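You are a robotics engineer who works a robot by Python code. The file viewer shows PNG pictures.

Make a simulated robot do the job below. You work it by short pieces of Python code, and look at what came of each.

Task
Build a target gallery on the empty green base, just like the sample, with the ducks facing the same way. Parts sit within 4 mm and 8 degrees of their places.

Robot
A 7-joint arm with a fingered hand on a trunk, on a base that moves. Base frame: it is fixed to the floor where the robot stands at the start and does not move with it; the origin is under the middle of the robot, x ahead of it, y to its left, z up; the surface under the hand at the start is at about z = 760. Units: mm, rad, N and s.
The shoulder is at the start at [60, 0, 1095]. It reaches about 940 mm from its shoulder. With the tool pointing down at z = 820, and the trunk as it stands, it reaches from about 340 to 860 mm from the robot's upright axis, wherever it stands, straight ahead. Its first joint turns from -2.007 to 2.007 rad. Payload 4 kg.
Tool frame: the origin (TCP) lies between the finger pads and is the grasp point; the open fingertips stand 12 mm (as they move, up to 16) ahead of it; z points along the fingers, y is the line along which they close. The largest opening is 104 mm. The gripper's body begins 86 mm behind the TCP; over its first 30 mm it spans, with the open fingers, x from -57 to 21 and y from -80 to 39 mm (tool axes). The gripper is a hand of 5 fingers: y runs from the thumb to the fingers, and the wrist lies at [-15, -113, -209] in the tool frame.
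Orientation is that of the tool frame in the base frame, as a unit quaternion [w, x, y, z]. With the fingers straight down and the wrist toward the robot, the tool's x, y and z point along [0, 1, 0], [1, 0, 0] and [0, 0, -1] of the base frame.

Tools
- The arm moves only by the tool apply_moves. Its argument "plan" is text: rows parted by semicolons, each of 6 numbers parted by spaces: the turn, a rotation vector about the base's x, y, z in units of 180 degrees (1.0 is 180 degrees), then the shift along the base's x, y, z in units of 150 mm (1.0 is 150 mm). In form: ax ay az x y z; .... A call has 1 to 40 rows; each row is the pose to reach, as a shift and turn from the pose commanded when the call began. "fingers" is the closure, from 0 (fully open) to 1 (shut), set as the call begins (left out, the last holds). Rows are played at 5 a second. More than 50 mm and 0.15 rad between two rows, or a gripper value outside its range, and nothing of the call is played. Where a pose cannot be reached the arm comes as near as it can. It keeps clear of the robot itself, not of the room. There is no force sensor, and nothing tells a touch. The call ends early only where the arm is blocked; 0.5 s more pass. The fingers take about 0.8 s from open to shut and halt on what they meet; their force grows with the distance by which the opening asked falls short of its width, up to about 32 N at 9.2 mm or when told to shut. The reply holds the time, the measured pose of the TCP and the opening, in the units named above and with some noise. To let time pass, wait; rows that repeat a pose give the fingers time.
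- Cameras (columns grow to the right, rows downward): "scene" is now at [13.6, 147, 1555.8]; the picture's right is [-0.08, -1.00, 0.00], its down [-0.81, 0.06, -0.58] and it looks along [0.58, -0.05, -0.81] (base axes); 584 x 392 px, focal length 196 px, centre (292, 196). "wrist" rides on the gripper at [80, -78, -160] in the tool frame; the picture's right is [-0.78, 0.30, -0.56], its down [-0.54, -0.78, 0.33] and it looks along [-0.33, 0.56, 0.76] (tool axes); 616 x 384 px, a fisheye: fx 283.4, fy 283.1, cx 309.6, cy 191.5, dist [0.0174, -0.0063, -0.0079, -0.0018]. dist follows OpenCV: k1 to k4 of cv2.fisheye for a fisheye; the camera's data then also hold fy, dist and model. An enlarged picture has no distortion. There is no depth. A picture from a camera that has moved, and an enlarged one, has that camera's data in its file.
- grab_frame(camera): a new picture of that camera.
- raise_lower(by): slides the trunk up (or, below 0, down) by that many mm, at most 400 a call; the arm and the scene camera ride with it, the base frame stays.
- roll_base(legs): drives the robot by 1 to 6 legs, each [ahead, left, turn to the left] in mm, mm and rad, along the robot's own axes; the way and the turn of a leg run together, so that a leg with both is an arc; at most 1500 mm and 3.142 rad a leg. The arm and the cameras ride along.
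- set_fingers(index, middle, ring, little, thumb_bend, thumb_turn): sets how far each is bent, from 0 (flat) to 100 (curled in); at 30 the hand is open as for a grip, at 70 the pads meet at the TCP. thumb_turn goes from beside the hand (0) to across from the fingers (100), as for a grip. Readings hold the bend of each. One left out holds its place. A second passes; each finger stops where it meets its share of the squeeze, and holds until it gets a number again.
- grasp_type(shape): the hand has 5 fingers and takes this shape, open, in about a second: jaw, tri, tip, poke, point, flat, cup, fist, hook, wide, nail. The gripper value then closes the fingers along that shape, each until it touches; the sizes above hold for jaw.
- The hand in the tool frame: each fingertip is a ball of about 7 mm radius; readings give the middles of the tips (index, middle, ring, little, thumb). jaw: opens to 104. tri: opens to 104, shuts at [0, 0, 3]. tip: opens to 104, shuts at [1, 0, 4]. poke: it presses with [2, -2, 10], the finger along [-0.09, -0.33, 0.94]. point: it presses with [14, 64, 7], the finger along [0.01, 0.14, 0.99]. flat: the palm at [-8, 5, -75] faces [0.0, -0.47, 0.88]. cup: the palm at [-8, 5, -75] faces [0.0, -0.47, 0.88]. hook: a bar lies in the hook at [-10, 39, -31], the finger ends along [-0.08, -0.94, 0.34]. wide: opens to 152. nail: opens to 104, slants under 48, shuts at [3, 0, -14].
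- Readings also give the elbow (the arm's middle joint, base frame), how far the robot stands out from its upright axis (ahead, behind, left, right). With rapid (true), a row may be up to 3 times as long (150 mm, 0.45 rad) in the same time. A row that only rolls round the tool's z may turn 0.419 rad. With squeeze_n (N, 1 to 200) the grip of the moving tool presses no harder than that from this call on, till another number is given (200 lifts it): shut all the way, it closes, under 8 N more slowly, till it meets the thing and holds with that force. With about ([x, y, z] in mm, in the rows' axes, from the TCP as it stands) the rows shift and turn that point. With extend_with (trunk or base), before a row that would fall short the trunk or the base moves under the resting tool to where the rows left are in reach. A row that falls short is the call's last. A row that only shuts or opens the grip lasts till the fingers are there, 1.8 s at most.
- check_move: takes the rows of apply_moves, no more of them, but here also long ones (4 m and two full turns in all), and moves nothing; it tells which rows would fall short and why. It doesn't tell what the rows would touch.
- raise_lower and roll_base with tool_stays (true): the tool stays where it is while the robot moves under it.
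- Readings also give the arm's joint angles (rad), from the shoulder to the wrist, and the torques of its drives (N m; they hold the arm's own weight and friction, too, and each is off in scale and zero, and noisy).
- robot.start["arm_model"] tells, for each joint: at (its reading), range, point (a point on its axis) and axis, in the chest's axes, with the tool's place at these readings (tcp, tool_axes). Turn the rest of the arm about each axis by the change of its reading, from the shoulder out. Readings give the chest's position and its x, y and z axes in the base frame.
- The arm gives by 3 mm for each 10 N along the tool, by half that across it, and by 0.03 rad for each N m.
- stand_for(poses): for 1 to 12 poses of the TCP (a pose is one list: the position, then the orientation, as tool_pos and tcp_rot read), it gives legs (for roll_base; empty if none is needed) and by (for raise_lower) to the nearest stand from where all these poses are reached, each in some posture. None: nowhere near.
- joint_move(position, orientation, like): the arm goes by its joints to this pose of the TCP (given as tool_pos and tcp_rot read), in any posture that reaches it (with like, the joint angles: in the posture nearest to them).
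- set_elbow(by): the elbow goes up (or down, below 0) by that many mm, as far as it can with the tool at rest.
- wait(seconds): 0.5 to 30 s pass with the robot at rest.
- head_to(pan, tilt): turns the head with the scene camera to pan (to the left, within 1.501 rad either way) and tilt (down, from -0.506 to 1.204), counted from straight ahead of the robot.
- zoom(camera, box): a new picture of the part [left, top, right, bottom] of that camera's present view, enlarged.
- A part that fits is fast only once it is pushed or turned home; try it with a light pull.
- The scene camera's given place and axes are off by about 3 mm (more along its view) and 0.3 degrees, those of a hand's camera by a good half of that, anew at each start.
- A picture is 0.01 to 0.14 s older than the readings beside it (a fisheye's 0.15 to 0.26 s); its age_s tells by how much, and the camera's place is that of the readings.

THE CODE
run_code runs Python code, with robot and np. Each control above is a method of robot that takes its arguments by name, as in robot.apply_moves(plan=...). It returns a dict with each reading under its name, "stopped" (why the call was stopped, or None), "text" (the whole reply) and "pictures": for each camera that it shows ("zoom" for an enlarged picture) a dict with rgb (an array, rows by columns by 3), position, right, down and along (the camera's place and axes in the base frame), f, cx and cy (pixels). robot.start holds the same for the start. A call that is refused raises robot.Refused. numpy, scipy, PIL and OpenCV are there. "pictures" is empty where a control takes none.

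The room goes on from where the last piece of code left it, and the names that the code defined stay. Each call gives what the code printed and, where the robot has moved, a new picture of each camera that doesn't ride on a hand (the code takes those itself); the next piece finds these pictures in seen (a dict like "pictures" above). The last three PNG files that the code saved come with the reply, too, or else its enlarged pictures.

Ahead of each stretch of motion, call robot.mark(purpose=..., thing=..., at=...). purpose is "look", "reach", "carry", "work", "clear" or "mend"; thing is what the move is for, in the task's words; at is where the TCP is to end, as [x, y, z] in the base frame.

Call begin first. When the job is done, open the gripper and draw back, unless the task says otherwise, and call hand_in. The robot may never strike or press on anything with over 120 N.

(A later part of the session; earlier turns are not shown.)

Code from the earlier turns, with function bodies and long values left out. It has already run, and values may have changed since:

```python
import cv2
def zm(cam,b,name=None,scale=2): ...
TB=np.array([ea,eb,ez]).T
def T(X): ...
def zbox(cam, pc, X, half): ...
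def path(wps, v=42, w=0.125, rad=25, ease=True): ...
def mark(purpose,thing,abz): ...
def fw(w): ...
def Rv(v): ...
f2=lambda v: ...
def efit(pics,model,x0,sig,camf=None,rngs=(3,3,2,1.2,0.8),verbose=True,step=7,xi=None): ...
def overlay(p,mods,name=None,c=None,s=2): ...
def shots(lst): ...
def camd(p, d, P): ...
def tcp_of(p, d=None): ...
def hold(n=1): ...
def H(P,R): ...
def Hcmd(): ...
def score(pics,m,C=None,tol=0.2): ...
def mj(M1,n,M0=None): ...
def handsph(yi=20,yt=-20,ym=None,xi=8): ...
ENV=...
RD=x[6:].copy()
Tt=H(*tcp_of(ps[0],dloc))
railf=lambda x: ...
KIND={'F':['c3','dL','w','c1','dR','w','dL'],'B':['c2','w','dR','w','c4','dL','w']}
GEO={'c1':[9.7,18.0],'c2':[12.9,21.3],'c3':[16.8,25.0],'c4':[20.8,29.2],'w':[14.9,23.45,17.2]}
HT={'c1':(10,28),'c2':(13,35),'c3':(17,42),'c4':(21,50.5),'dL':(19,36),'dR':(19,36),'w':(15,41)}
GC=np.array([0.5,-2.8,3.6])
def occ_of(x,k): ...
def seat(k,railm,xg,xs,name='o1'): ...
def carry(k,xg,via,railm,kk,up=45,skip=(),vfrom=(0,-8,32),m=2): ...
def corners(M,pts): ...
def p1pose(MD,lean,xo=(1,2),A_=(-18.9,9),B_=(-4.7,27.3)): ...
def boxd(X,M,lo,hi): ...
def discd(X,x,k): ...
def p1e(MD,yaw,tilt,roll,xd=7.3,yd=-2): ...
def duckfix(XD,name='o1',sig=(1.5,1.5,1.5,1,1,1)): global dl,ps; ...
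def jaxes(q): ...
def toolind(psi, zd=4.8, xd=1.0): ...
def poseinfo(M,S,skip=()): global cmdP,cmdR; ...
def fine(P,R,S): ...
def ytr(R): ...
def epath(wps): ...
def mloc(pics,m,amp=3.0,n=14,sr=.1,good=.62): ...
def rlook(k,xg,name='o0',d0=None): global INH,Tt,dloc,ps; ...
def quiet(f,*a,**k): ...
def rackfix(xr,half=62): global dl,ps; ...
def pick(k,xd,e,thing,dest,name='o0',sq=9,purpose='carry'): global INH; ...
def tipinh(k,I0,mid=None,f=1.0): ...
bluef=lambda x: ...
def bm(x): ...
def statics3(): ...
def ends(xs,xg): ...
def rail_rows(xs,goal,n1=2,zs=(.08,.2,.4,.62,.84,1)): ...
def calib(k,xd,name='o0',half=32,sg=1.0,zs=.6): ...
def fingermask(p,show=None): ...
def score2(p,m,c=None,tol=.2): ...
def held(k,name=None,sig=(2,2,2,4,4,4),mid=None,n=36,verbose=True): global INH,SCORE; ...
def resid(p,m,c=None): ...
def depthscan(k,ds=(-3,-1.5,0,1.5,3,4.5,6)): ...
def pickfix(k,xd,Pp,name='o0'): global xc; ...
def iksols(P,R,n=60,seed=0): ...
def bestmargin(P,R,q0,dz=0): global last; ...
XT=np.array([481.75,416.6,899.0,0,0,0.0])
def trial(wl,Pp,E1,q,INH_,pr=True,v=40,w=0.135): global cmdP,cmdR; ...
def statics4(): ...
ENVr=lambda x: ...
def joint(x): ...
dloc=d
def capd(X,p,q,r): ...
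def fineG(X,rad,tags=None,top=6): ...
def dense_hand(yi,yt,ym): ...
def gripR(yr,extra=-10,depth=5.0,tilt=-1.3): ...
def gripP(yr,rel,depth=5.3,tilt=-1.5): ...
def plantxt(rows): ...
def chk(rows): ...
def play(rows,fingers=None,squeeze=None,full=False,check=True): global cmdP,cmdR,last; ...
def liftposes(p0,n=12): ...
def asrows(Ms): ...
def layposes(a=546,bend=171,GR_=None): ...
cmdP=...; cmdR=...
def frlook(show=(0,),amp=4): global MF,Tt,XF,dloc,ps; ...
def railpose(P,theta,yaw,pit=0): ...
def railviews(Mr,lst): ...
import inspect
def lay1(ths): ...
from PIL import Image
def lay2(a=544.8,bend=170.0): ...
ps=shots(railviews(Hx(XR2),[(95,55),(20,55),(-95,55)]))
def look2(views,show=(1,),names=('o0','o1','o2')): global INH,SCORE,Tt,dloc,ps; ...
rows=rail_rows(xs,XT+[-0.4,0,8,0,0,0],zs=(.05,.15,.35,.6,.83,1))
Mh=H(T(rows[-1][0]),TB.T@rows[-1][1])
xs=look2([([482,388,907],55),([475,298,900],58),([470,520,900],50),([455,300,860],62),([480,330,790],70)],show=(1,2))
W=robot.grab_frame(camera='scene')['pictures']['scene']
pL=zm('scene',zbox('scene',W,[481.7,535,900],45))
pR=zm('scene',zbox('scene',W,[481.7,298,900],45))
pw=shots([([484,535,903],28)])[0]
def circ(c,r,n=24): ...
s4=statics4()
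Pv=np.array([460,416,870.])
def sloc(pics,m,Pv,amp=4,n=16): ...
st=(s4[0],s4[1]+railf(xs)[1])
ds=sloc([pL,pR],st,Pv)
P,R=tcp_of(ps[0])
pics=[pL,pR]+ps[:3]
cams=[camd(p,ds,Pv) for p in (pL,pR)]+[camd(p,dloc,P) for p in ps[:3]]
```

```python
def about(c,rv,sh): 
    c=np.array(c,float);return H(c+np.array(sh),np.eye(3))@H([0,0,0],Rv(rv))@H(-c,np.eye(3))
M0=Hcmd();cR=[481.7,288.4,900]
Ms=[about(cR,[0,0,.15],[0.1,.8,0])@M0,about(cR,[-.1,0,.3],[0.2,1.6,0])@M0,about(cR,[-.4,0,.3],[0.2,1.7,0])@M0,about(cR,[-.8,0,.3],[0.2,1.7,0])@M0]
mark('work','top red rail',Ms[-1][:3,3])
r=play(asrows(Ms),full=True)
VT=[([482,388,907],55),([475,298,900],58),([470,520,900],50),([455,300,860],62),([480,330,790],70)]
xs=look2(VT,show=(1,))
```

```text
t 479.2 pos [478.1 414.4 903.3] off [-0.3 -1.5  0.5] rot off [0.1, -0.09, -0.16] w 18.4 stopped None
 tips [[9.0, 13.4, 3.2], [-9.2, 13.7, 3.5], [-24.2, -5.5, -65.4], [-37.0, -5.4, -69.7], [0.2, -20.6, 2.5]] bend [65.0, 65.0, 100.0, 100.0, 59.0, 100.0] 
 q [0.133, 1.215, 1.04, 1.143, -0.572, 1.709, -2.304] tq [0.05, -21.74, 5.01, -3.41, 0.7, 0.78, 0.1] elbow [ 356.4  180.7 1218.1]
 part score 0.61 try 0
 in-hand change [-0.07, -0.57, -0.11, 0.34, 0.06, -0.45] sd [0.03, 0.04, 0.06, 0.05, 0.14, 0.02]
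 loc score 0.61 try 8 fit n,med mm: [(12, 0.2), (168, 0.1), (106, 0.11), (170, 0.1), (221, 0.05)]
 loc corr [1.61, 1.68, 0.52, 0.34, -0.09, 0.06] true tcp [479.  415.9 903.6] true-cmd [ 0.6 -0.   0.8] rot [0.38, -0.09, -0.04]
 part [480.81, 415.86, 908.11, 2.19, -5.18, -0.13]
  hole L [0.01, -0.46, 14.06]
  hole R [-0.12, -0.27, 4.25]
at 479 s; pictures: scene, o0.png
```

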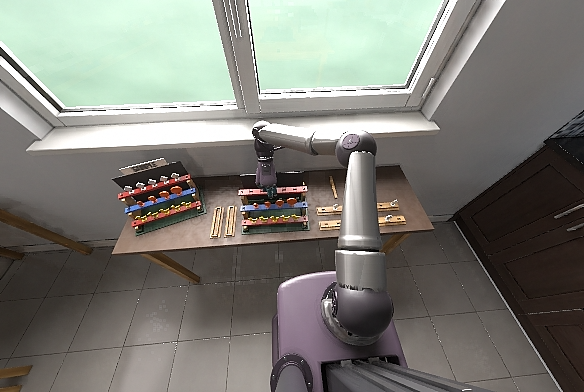

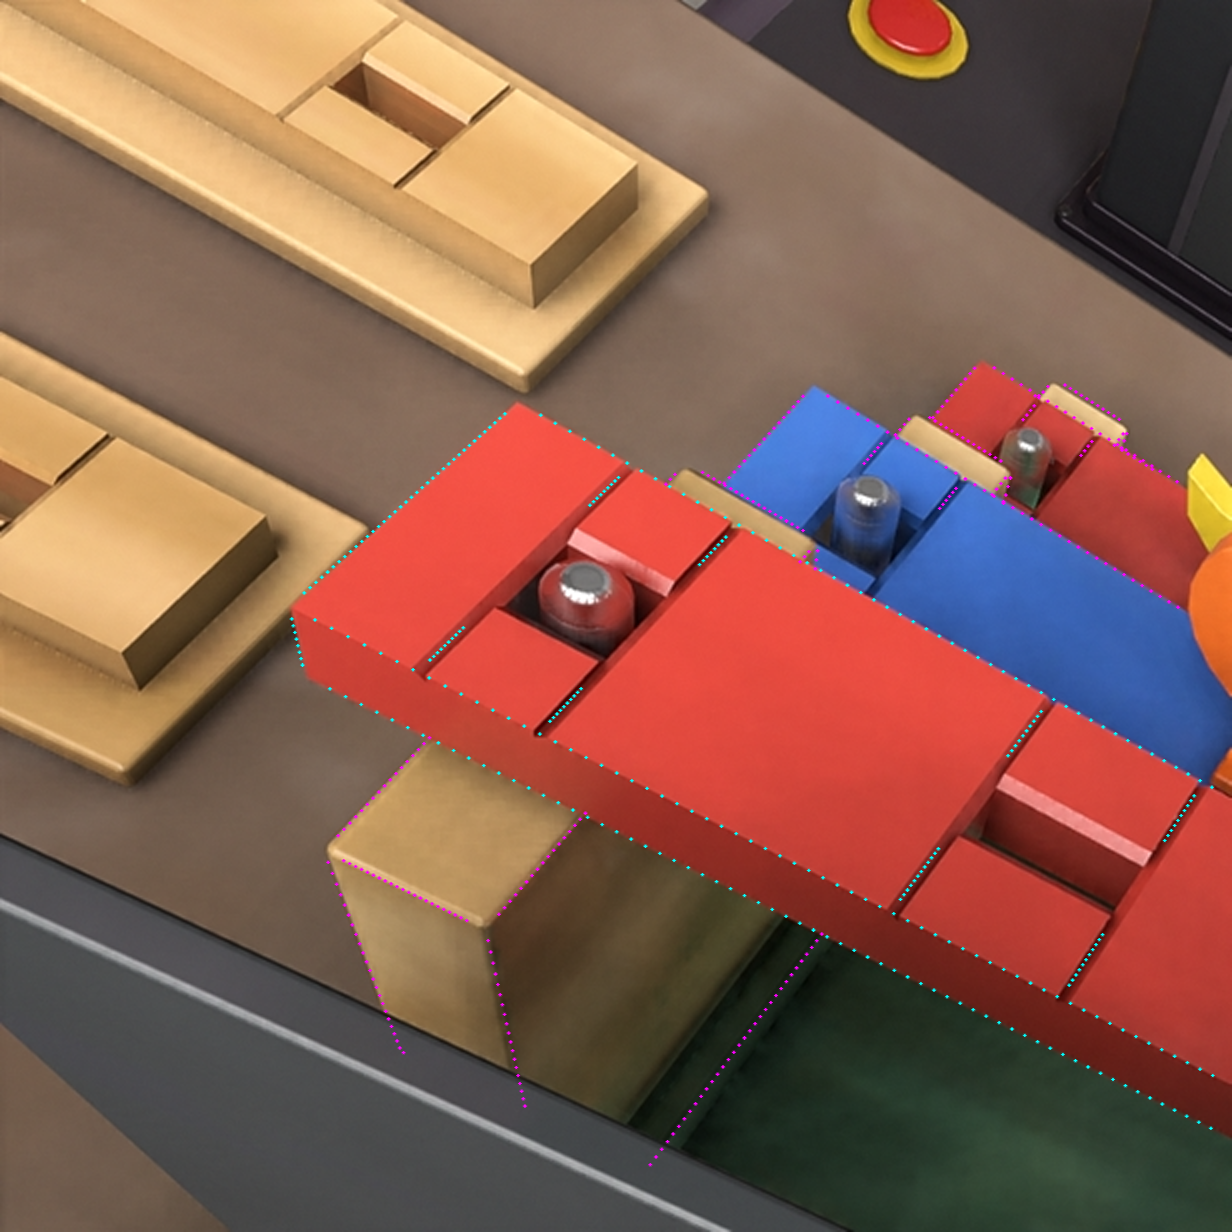

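```python
def both(xs,show=True):
    global pL,pR,ds
    W=robot.grab_frame(camera='scene')['pictures']['scene']
    pL=zm('scene',zbox('scene',W,[481.7,500,900],45));pR=zm('scene',zbox('scene',W,[481.7,330,900],45))
    st=(s4[0],s4[1]+railf(xs)[1]);ds=sloc([pL,pR],st,Pv,n=6,amp=2)
    P,R=tcp_of(ps[0]);pics=[pL,pR]+ps[:3]
    cams=[camd(p,ds,Pv) for p in (pL,pR)]+[camd(p,dloc,P) for p in ps[:3]]
    x,sd=efit(pics,railf,xs,(3,3,3,3,.3,3),lambda x,k:cams[k],rngs=(2.5,2,1.5,1.2))
    print(f2(x));ends(x,XT)
    if show:
        im=pL['rgb'];h,w=im.shape[:2]
        Image.fromarray(cv2.resize(im[130:260,170:330],None,fx=7,fy=7,interpolation=cv2.INTER_CUBIC)).save('a.png')
    return x
xb=both(xs)
```

```text
scene loc 0.9 [0.72, 0.46, -1.15, -0.12, 0.25, 0.12] [0.21, 0.08, 0.33, 0.07, 0.05, 0.05]
 fit n,med mm: [(178, 0.14), (178, 0.1), (278, 0.07), (205, 0.11), (143, 0.04)]
[480.78, 416.21, 907.94, 0.69, -5.36, 0.46]
  hole L [-1.17, -0.29, 10.49]
  hole R [1.05, -0.26, 7.49]
at 479 s; pictures: a.png
```

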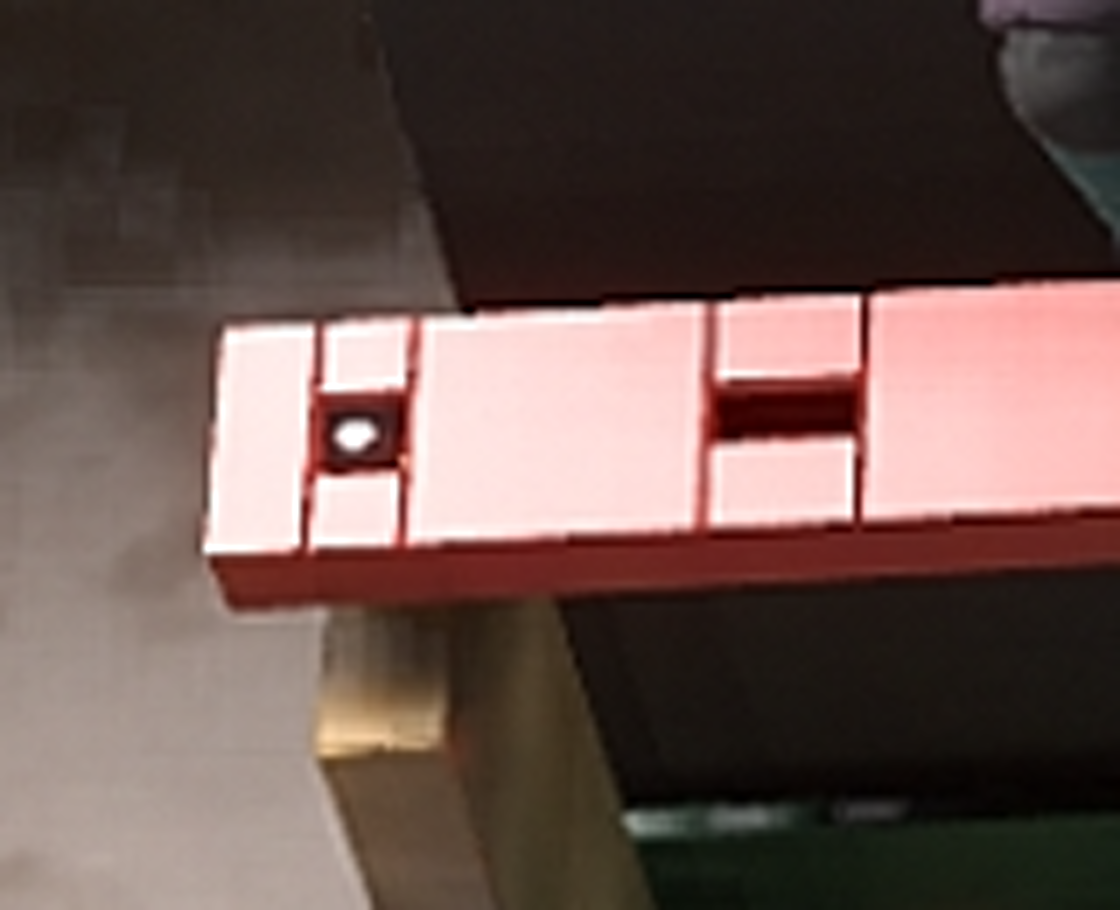

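```python
xs=look2(VT,show=(1,));xb=both(xs,False)
```

```text
part score 0.61 try 0
 in-hand change [0.0, 0.0, 0.0, -0.0, -0.01, 0.0] sd [0.03, 0.04, 0.06, 0.05, 0.14, 0.02]
 loc score 0.61 try 8 fit n,med mm: [(13, 0.22), (167, 0.1), (105, 0.11), (170, 0.09), (222, 0.06)]
 loc corr [1.61, 1.68, 0.51, 0.34, -0.09, 0.06] true tcp [479.  415.9 903.6] true-cmd [ 0.6 -0.   0.8] rot [0.38, -0.09, -0.04]
 part [480.81, 415.86, 908.1, 2.19, -5.19, -0.13]
  hole L [0.01, -0.46, 14.05]
  hole R [-0.12, -0.27, 4.25]
scene loc 0.9 [0.73, 0.46, -1.17, -0.12, 0.25, 0.12] [0.21, 0.08, 0.33, 0.07, 0.05, 0.05]
 fit n,med mm: [(177, 0.13), (180, 0.11), (278, 0.07), (206, 0.14), (141, 0.04)]
[480.78, 416.21, 907.94, 0.69, -5.37, 0.46]
  hole L [-1.17, -0.28, 10.48]
  hole R [1.05, -0.26, 7.48]
at 479 s; pictures: o0.png
```

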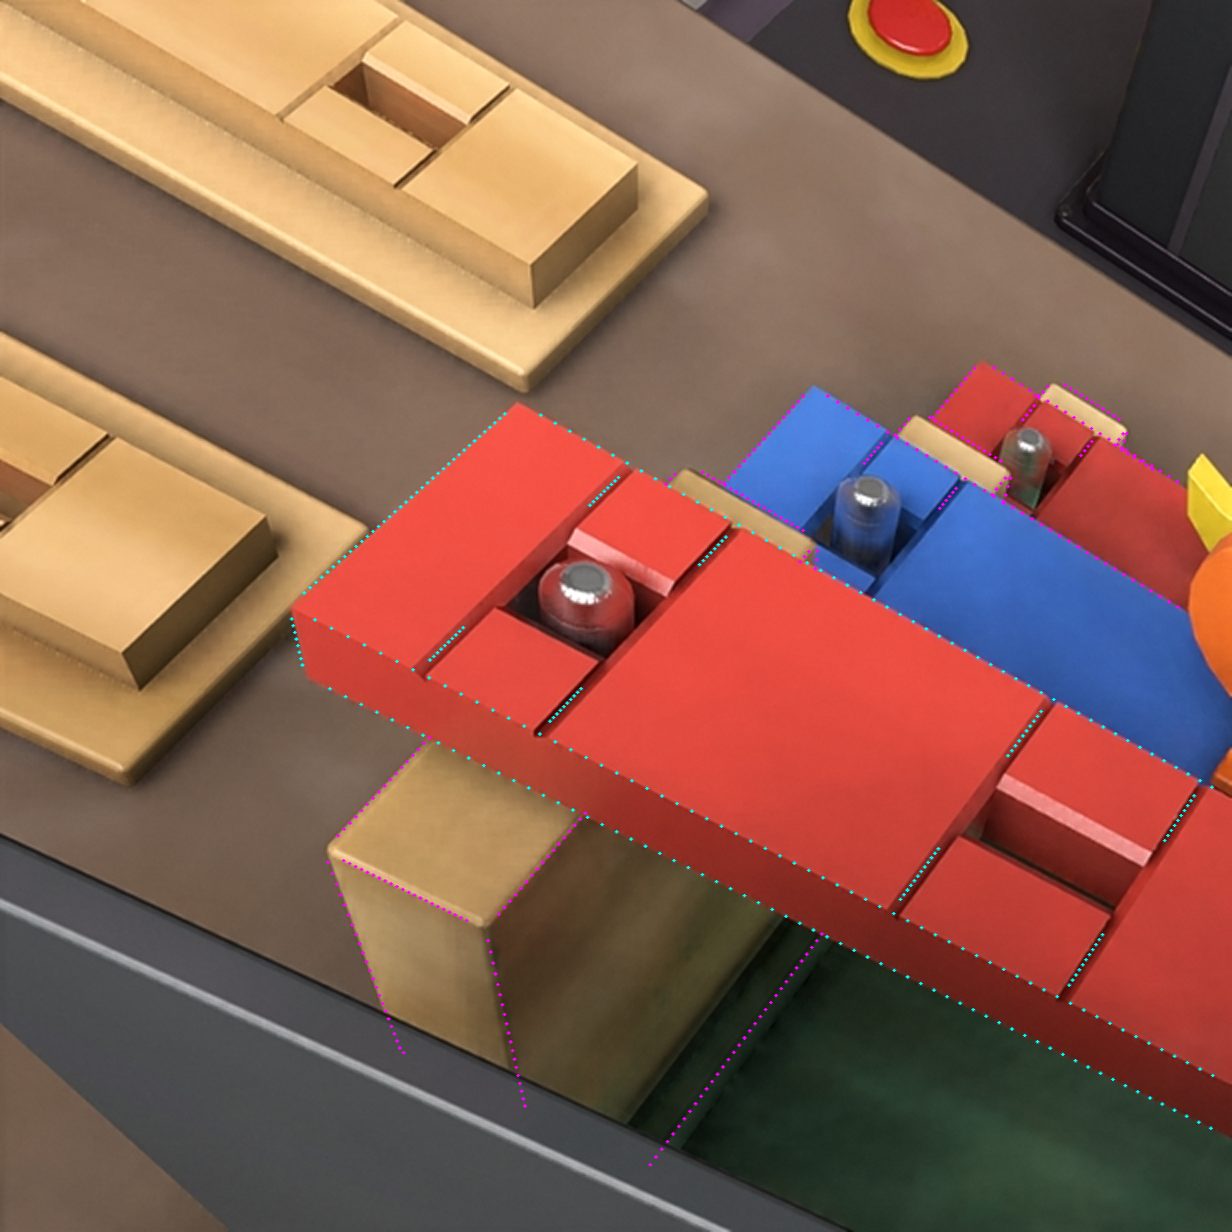

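```python
M1=Hcmd();M1[:3,3]+=[0,-0.3,-7.0]
mark('work','top red rail',M1[:3,3])
r=play(mj(M1,4)+asrows([M1]),full=True)
xs=look2(VT,show=(1,));xb=both(xs,True)
```

```text
t 480.3 pos [478.2 414.7 897.4] off [-0.2 -1.   1.6] rot off [0.1, -0.09, -0.16] w 18.4 stopped None
 tips [[9.0, 13.4, 3.2], [-9.2, 13.7, 3.5], [-24.2, -5.5, -65.4], [-37.0, -5.4, -69.7], [0.7, -21.4, 3.7]] bend [65.0, 65.0, 100.0, 100.0, 59.0, 100.0] 
 q [0.129, 1.223, 1.035, 1.143, -0.578, 1.7, -2.306] tq [-0.3, -21.2, 5.17, -3.42, 0.69, 0.74, 0.1] elbow [ 355.8  187.2 1215.8]
 part score 0.62 try 0
 in-hand change [0.12, -0.08, -0.06, -0.49, 0.2, 0.03] sd [0.03, 0.04, 0.06, 0.05, 0.14, 0.02]
 loc score 0.56 try 0 fit n,med mm: [(11, 0.19), (180, 0.11), (100, 0.08), (182, 0.13), (222, 0.05)]
 loc corr [0.85, 2.12, 0.19, -0.25, -0.44, 0.05] true tcp [478.9 416.3 898.3] true-cmd [0.4 0.6 2.4] rot [-0.2, -0.4, -0.08]
 part [480.76, 416.17, 902.7, 1.13, -5.3, -0.12]
  hole L [0.07, -0.26, 6.27]
  hole R [-0.24, -0.21, 1.22]
scene loc 0.91 [0.71, 0.52, -1.05, -0.12, 0.26, 0.12] [0.21, 0.08, 0.33, 0.07, 0.05, 0.05]
 fit n,med mm: [(178, 0.16), (180, 0.15), (274, 0.03), (217, 0.03), (162, 0.04)]
[480.67, 416.32, 902.45, 0.87, -5.31, -0.02]
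  hole L [-0.23, -0.15, 5.43]
  hole R [-0.12, -0.12, 1.56]
at 480 s; pictures: scene, o0.png, a.png
```

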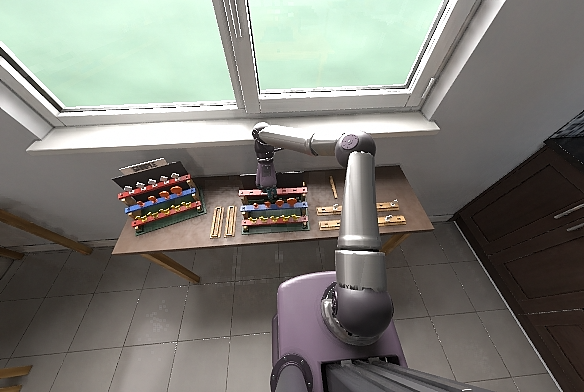

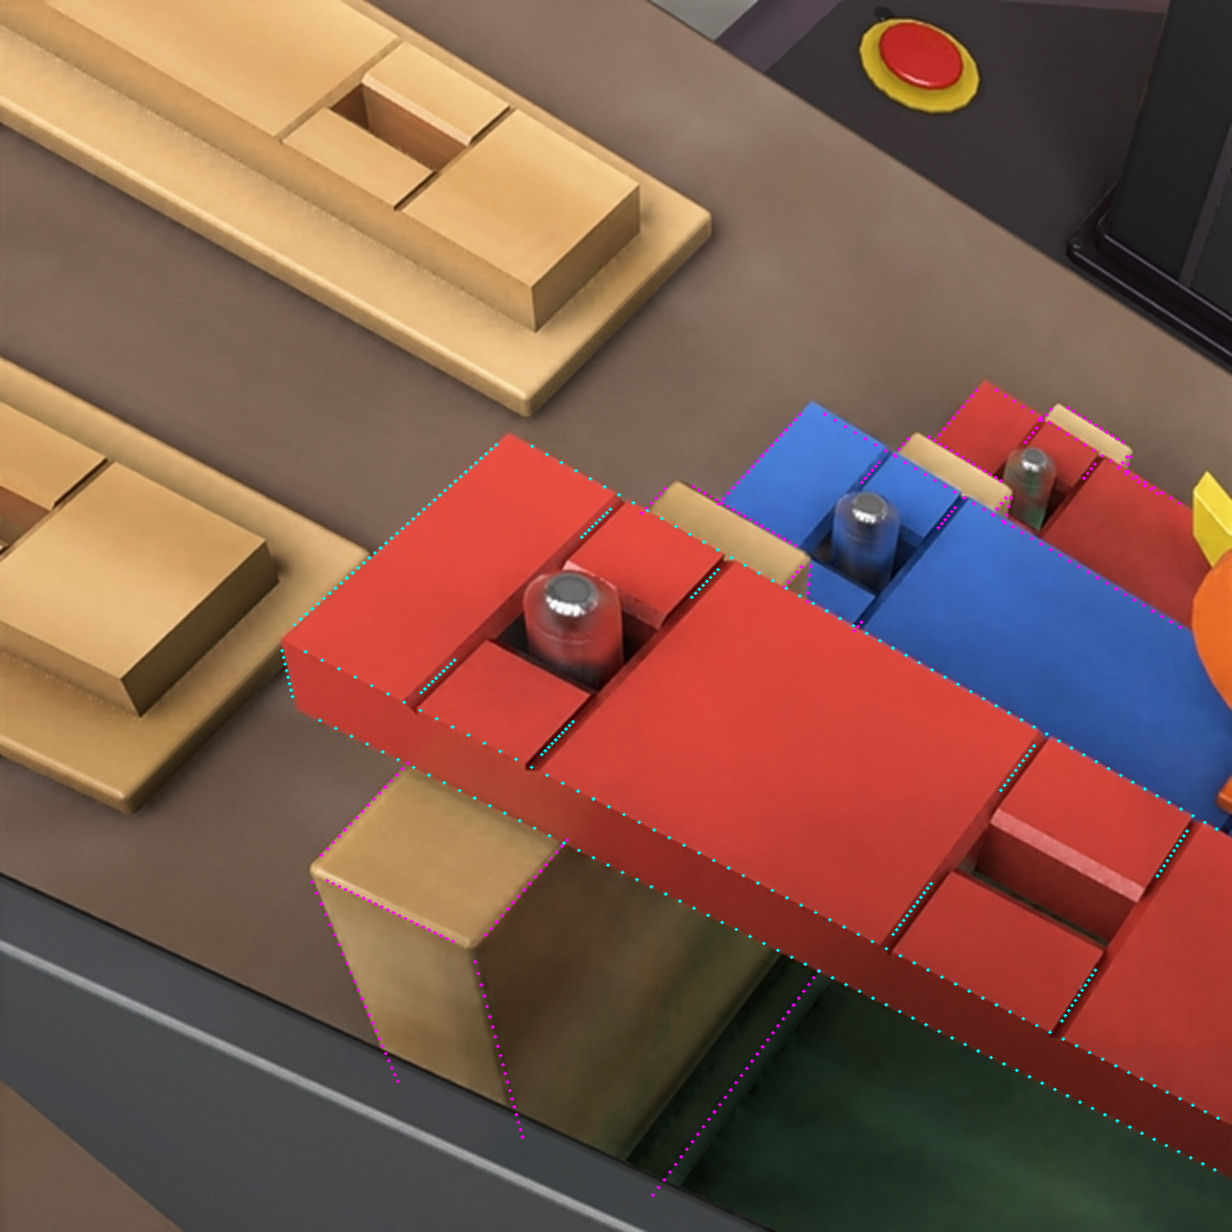

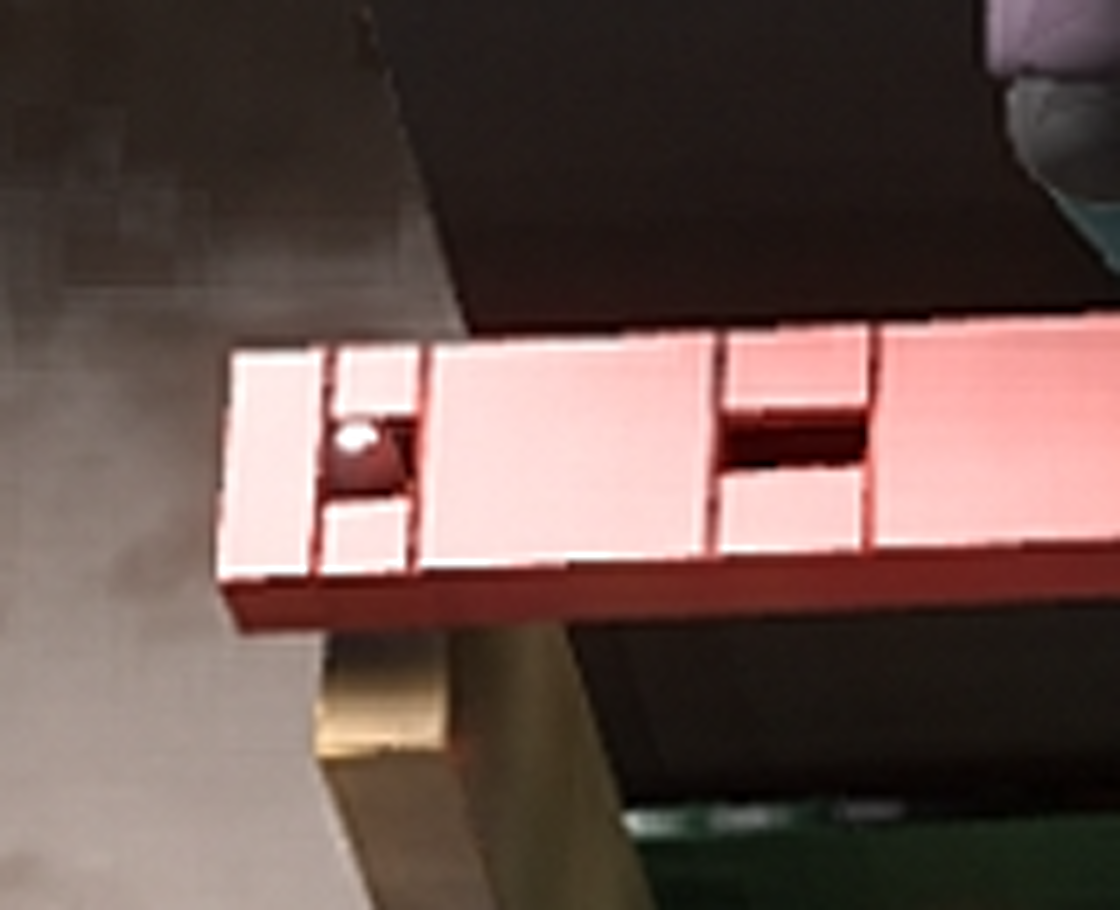

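```python
Mt=Tt.copy()
for w in (30,33,36):
    y=w/2+7;S=handsph(y,-y-1,y,8.5)
    for dz in (-2,10,25):
        X=S[:,:3]@Mt[:3,:3].T+Mt[:3,3]+[0,0,dz]
        print(w,dz,fineG(X,S[:,3],S[:,:3],top=3))
print(ENV.keys());print({k:ENV[k] for k in ('wall','railM','C3','C0','D0','F2','F5','B1','B3','B6') if k in ENV})
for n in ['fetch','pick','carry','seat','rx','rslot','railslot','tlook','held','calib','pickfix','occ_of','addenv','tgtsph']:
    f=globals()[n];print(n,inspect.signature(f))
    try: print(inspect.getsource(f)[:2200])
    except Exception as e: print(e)
print(GEO)
```

```text
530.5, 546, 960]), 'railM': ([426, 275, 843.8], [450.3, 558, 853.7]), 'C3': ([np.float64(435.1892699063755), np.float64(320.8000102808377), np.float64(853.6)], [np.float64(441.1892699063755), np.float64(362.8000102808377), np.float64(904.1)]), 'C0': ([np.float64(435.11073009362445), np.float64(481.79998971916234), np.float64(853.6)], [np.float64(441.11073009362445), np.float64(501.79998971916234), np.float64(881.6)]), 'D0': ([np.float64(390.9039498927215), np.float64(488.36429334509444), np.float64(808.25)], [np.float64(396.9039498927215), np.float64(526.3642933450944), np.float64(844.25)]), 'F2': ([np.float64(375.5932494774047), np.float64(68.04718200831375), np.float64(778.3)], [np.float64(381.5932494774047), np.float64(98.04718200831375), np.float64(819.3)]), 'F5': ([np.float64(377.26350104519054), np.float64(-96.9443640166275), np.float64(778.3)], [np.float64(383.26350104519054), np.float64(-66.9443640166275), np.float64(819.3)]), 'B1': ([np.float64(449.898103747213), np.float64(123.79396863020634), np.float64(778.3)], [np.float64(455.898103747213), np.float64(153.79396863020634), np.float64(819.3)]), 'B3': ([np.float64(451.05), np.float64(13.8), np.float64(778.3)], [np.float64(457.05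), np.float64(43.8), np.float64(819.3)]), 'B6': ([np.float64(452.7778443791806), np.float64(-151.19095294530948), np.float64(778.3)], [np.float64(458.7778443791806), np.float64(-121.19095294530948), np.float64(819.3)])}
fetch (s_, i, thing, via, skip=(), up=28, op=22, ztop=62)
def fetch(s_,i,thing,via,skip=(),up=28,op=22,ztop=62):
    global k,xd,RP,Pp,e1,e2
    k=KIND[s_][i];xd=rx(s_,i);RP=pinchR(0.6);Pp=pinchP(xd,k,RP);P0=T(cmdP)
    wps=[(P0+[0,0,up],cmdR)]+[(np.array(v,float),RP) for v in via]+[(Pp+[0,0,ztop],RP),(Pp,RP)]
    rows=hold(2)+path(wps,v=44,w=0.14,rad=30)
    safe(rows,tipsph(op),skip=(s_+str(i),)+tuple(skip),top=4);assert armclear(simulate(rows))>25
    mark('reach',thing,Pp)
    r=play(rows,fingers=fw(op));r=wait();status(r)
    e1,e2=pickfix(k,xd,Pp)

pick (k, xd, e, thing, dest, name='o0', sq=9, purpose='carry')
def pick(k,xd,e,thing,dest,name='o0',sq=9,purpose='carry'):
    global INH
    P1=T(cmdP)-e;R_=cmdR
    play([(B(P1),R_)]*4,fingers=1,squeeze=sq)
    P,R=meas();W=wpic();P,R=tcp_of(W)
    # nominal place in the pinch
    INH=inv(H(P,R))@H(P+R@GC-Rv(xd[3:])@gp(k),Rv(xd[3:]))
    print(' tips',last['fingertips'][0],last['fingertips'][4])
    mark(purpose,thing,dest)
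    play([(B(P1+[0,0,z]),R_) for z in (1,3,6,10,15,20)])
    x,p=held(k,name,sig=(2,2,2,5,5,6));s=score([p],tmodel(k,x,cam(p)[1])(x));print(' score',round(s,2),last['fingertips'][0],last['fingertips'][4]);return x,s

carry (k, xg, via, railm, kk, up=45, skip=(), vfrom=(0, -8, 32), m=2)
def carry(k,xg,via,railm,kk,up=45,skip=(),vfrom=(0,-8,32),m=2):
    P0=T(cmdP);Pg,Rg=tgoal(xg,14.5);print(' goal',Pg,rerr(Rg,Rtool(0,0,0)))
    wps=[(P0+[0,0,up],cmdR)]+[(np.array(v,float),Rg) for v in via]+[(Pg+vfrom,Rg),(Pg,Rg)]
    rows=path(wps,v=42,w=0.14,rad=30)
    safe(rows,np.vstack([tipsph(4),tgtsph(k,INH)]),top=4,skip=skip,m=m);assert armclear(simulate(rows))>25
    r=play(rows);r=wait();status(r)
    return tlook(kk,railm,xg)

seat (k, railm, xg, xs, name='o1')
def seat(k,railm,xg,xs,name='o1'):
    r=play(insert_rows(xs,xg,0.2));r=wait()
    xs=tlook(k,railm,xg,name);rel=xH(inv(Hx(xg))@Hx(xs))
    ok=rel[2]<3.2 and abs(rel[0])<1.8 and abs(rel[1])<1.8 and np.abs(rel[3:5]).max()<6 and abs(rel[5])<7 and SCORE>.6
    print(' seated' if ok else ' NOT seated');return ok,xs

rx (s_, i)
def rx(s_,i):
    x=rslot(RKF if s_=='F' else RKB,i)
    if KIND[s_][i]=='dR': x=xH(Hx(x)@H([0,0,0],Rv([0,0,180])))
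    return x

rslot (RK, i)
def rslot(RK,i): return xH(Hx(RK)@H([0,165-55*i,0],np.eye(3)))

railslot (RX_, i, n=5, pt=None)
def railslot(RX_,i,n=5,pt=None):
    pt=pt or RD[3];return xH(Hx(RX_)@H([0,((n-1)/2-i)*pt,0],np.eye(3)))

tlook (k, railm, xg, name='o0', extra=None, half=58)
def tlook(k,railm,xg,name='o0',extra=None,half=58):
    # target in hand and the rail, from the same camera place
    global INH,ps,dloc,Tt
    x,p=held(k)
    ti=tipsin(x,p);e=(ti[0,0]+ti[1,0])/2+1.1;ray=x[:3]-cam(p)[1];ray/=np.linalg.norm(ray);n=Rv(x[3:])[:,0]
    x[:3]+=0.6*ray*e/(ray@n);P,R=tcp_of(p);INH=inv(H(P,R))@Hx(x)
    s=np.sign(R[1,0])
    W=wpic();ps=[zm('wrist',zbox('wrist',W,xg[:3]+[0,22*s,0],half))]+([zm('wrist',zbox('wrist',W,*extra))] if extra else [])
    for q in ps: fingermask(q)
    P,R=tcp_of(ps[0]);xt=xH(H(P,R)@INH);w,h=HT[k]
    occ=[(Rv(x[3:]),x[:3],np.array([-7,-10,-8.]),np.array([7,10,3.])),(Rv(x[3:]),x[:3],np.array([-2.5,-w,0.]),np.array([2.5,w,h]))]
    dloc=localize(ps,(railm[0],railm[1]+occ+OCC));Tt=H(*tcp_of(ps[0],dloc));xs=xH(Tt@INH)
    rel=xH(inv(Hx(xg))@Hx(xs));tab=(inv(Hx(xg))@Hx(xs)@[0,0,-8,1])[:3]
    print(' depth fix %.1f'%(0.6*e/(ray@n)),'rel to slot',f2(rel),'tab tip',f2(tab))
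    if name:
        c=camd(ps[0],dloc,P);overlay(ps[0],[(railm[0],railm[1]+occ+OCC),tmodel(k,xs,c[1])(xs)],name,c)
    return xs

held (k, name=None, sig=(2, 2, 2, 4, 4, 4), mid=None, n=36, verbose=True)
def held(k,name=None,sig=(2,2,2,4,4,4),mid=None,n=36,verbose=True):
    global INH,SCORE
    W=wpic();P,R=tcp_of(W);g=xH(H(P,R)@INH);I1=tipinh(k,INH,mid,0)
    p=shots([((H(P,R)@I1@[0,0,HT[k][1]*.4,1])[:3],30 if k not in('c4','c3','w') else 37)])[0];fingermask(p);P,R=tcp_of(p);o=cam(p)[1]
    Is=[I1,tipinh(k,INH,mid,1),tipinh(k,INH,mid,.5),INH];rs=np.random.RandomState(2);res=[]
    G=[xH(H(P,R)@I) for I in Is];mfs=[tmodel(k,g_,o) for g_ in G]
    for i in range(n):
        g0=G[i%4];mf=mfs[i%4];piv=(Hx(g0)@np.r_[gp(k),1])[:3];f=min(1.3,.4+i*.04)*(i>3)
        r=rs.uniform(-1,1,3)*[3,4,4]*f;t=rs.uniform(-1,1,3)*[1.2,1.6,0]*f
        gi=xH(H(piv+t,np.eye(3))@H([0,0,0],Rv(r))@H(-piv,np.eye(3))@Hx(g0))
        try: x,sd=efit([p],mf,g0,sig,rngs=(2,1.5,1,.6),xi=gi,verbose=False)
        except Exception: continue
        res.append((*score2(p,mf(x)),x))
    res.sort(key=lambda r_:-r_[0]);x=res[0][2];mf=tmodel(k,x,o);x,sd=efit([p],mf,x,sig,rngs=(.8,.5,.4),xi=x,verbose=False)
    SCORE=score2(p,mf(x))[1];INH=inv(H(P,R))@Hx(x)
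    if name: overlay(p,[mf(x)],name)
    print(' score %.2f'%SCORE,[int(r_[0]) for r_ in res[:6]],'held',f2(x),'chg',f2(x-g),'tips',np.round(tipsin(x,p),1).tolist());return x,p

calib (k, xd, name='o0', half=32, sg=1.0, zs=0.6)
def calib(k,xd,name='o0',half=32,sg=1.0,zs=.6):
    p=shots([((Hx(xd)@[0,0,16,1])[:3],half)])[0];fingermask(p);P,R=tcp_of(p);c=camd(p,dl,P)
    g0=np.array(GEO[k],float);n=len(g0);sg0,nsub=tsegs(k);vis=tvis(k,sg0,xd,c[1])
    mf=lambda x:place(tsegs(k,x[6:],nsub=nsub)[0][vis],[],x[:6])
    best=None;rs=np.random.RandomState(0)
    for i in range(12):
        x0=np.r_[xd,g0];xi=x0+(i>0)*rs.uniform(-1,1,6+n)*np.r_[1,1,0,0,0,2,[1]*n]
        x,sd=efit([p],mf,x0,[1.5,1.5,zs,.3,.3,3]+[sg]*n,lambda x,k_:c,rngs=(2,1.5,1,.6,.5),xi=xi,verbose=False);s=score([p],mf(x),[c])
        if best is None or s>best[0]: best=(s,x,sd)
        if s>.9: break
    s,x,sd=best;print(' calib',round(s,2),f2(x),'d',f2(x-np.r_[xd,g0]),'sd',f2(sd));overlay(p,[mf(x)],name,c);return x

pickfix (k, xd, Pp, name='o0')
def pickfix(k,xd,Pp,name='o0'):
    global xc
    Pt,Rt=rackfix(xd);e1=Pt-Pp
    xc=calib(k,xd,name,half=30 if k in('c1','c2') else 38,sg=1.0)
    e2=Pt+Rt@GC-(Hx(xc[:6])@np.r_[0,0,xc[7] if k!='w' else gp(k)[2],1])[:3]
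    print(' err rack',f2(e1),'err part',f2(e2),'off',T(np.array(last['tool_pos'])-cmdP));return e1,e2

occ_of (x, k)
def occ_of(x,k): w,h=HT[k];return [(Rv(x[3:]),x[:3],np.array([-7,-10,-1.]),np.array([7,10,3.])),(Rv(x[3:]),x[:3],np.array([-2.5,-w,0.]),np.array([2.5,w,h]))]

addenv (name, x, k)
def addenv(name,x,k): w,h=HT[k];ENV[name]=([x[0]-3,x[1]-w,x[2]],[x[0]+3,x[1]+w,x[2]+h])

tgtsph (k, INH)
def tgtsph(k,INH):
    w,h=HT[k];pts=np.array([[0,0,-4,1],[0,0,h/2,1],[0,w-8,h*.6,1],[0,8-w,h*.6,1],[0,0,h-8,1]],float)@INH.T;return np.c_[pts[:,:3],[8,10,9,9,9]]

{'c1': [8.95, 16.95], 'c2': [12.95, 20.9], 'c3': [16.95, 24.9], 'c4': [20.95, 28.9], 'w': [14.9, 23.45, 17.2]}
at 480 s; pictures: none, as the robot has not moved
```

```python
for w in (30,33,36):
    y=w/2+7;S=handsph(y,-y-1,y,8.5)
    for dz in (-2,10,25):
        X=S[:,:3]@Mt[:3,:3].T+Mt[:3,3]+[0,0,dz]
        print(w,dz,fineG(X,S[:,3],S[:,:3],top=3))
print(list(ENV.keys()));print(HT,GC,KIND)
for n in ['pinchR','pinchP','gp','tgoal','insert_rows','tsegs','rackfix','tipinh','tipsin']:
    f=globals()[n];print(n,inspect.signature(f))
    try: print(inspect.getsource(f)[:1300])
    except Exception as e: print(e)
```

```text
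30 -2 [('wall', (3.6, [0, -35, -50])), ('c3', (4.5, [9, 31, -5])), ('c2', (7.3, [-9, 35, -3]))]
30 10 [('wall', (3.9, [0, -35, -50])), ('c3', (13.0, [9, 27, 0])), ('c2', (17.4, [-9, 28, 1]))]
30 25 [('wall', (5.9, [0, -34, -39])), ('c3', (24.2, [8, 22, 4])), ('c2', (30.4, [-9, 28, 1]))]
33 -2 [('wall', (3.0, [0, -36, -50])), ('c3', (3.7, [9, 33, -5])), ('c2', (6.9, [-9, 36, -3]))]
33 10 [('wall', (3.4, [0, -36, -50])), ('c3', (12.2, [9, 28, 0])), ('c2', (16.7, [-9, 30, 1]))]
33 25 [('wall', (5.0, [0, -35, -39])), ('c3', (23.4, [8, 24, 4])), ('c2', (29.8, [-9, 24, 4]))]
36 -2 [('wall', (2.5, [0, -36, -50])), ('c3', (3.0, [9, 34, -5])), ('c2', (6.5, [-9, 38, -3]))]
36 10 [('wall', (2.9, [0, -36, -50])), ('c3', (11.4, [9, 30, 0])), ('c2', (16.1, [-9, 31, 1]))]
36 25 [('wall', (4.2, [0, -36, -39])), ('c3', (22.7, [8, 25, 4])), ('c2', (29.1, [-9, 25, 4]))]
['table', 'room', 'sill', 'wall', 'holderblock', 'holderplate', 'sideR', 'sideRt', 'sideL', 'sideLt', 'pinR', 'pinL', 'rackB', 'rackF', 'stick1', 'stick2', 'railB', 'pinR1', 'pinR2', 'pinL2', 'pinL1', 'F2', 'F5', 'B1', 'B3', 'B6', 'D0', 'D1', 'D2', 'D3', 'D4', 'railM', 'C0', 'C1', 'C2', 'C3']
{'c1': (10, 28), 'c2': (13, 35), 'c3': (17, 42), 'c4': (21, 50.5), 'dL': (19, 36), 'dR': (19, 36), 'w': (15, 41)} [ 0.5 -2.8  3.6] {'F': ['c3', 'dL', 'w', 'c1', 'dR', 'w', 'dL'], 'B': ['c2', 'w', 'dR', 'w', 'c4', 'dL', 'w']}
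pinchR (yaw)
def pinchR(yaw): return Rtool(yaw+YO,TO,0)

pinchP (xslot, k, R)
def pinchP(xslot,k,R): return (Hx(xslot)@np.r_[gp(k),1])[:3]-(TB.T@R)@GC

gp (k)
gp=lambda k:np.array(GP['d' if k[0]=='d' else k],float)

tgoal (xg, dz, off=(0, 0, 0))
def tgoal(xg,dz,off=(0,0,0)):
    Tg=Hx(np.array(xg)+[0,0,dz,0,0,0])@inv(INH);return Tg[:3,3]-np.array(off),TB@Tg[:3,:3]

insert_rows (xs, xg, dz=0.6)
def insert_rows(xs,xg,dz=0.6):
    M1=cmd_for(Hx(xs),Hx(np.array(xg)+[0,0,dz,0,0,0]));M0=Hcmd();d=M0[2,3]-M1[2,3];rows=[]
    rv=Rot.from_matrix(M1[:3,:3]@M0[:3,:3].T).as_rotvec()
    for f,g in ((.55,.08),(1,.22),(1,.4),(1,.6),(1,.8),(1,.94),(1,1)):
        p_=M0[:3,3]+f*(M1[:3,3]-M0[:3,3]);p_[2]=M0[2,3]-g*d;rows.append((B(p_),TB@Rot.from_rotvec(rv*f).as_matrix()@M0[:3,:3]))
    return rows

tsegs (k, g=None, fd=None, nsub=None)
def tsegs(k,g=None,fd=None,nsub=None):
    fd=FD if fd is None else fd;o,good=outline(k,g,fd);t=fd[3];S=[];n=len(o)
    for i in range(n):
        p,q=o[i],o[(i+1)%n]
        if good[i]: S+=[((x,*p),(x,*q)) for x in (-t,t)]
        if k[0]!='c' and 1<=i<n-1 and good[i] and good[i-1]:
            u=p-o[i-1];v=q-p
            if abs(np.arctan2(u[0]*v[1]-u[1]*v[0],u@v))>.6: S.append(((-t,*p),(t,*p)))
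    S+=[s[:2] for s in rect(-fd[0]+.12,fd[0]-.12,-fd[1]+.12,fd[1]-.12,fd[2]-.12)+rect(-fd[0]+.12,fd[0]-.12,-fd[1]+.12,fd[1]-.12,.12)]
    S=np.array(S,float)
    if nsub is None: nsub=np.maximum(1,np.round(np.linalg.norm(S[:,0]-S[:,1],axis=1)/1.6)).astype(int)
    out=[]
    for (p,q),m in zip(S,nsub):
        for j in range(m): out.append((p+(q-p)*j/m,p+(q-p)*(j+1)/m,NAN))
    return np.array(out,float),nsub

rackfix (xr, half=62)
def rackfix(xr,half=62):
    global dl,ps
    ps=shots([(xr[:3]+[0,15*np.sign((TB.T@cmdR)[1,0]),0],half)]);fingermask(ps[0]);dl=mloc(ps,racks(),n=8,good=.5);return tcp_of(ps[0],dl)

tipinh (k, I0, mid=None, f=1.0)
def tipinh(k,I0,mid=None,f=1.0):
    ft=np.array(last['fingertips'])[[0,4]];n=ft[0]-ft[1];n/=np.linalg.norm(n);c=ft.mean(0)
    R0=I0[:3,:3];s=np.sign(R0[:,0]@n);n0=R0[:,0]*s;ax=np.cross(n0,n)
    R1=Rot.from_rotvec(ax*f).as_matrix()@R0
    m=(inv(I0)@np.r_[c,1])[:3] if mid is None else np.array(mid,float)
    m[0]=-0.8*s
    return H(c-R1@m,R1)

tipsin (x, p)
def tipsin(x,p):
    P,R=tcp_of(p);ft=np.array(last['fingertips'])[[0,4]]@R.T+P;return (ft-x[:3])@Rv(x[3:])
at 480 s; pictures: none, as the robot has not moved
```

```python
P0=T(cmdP);E0=ytr(TB.T@cmdR);E0[0]%=360;print(f2(P0),f2(E0))
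rows=hold(3)+path([(P0+[-0.3,0,16],cmdR),(P0+[-8,0,42],cmdR)],v=14,rad=10)
mark('clear','top red rail',P0+[-8,0,42])
r=play(rows,fingers=fw(32),full=True)
W=robot.grab_frame(camera='scene')['pictures']['scene']
pL=zm('scene',zbox('scene',W,[481.7,500,900],45));pR=zm('scene',zbox('scene',W,[481.7,330,900],45))
st=(s4[0],s4[1]+railf(XT)[1]);ds=sloc([pL,pR],st,Pv,n=6,amp=2)
ps=shots(VT);P,R=tcp_of(ps[0]);dloc=mloc(ps,st,amp=6,sr=.25,good=.5)
pics=[pL,pR]+ps[:3];cams=[camd(p,ds,Pv) for p in (pL,pR)]+[camd(p,dloc,P) for p in ps[:3]]
x,sd=efit(pics,railf,XT,(3,3,3,3,3,3),lambda x,k:cams[k],rngs=(3,2.5,2,1.5,1.2));print(f2(x),f2(sd));ends(x,XT)
RTx=x.copy();overlay(ps[1],[s4,railf(x)],'o0',cams[3]);overlay(pL,[s4,railf(x)],'o1',cams[0])
```

```text
[478.42, 415.65, 895.84] [178.48, 2.24, 1.98]
t 483.2 pos [470.6 414.5 939. ] off [ 0.2 -1.1  1.2] rot off [0.12, -0.25, -0.16] w 31.9 stopped None
 tips [[9.4, 23.4, 4.3], [-8.8, 22.9, 3.3], [-24.9, -6.6, -55.9], [-37.0, -8.0, -62.0], [0.3, -24.2, 3.4]] bend [57.0, 57.0, 95.0, 96.0, 57.0, 100.0] 
 q [0.145, 1.148, 1.065, 1.166, -0.532, 1.745, -2.281] tq [0.38, -20.91, 5.07, -3.57, 0.66, 0.65, 0.06] elbow [ 345.   179.9 1238.5]
scene loc 0.93 [0.42, 0.5, -0.95, -0.12, 0.25, 0.07] [0.21, 0.08, 0.33, 0.07, 0.05, 0.05]
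 loc score 0.47 try 8 fit n,med mm: [(244, 0.19), (275, 0.11), (147, 0.06), (295, 0.12), (337, 0.14)]
 loc corr [1.37, 1.83, -1.27, -0.14, -0.14, -0.13] true tcp [472.  416.  937.9] true-cmd [1.5 0.4 0.1] rot [-0.15, -0.19, -0.15]
 fit n,med mm: [(181, 0.15), (182, 0.12), (324, 0.06), (207, 0.05), (231, 0.05)]
[481.91, 416.47, 898.77, -0.17, -0.48, -0.08] [0.02, 0.04, 0.04, 0.03, 0.18, 0.01]
  hole L [0.43, -0.16, -0.6]
  hole R [0.06, -0.16, 0.15]
at 483 s; pictures: scene, o0.png, o1.png
```

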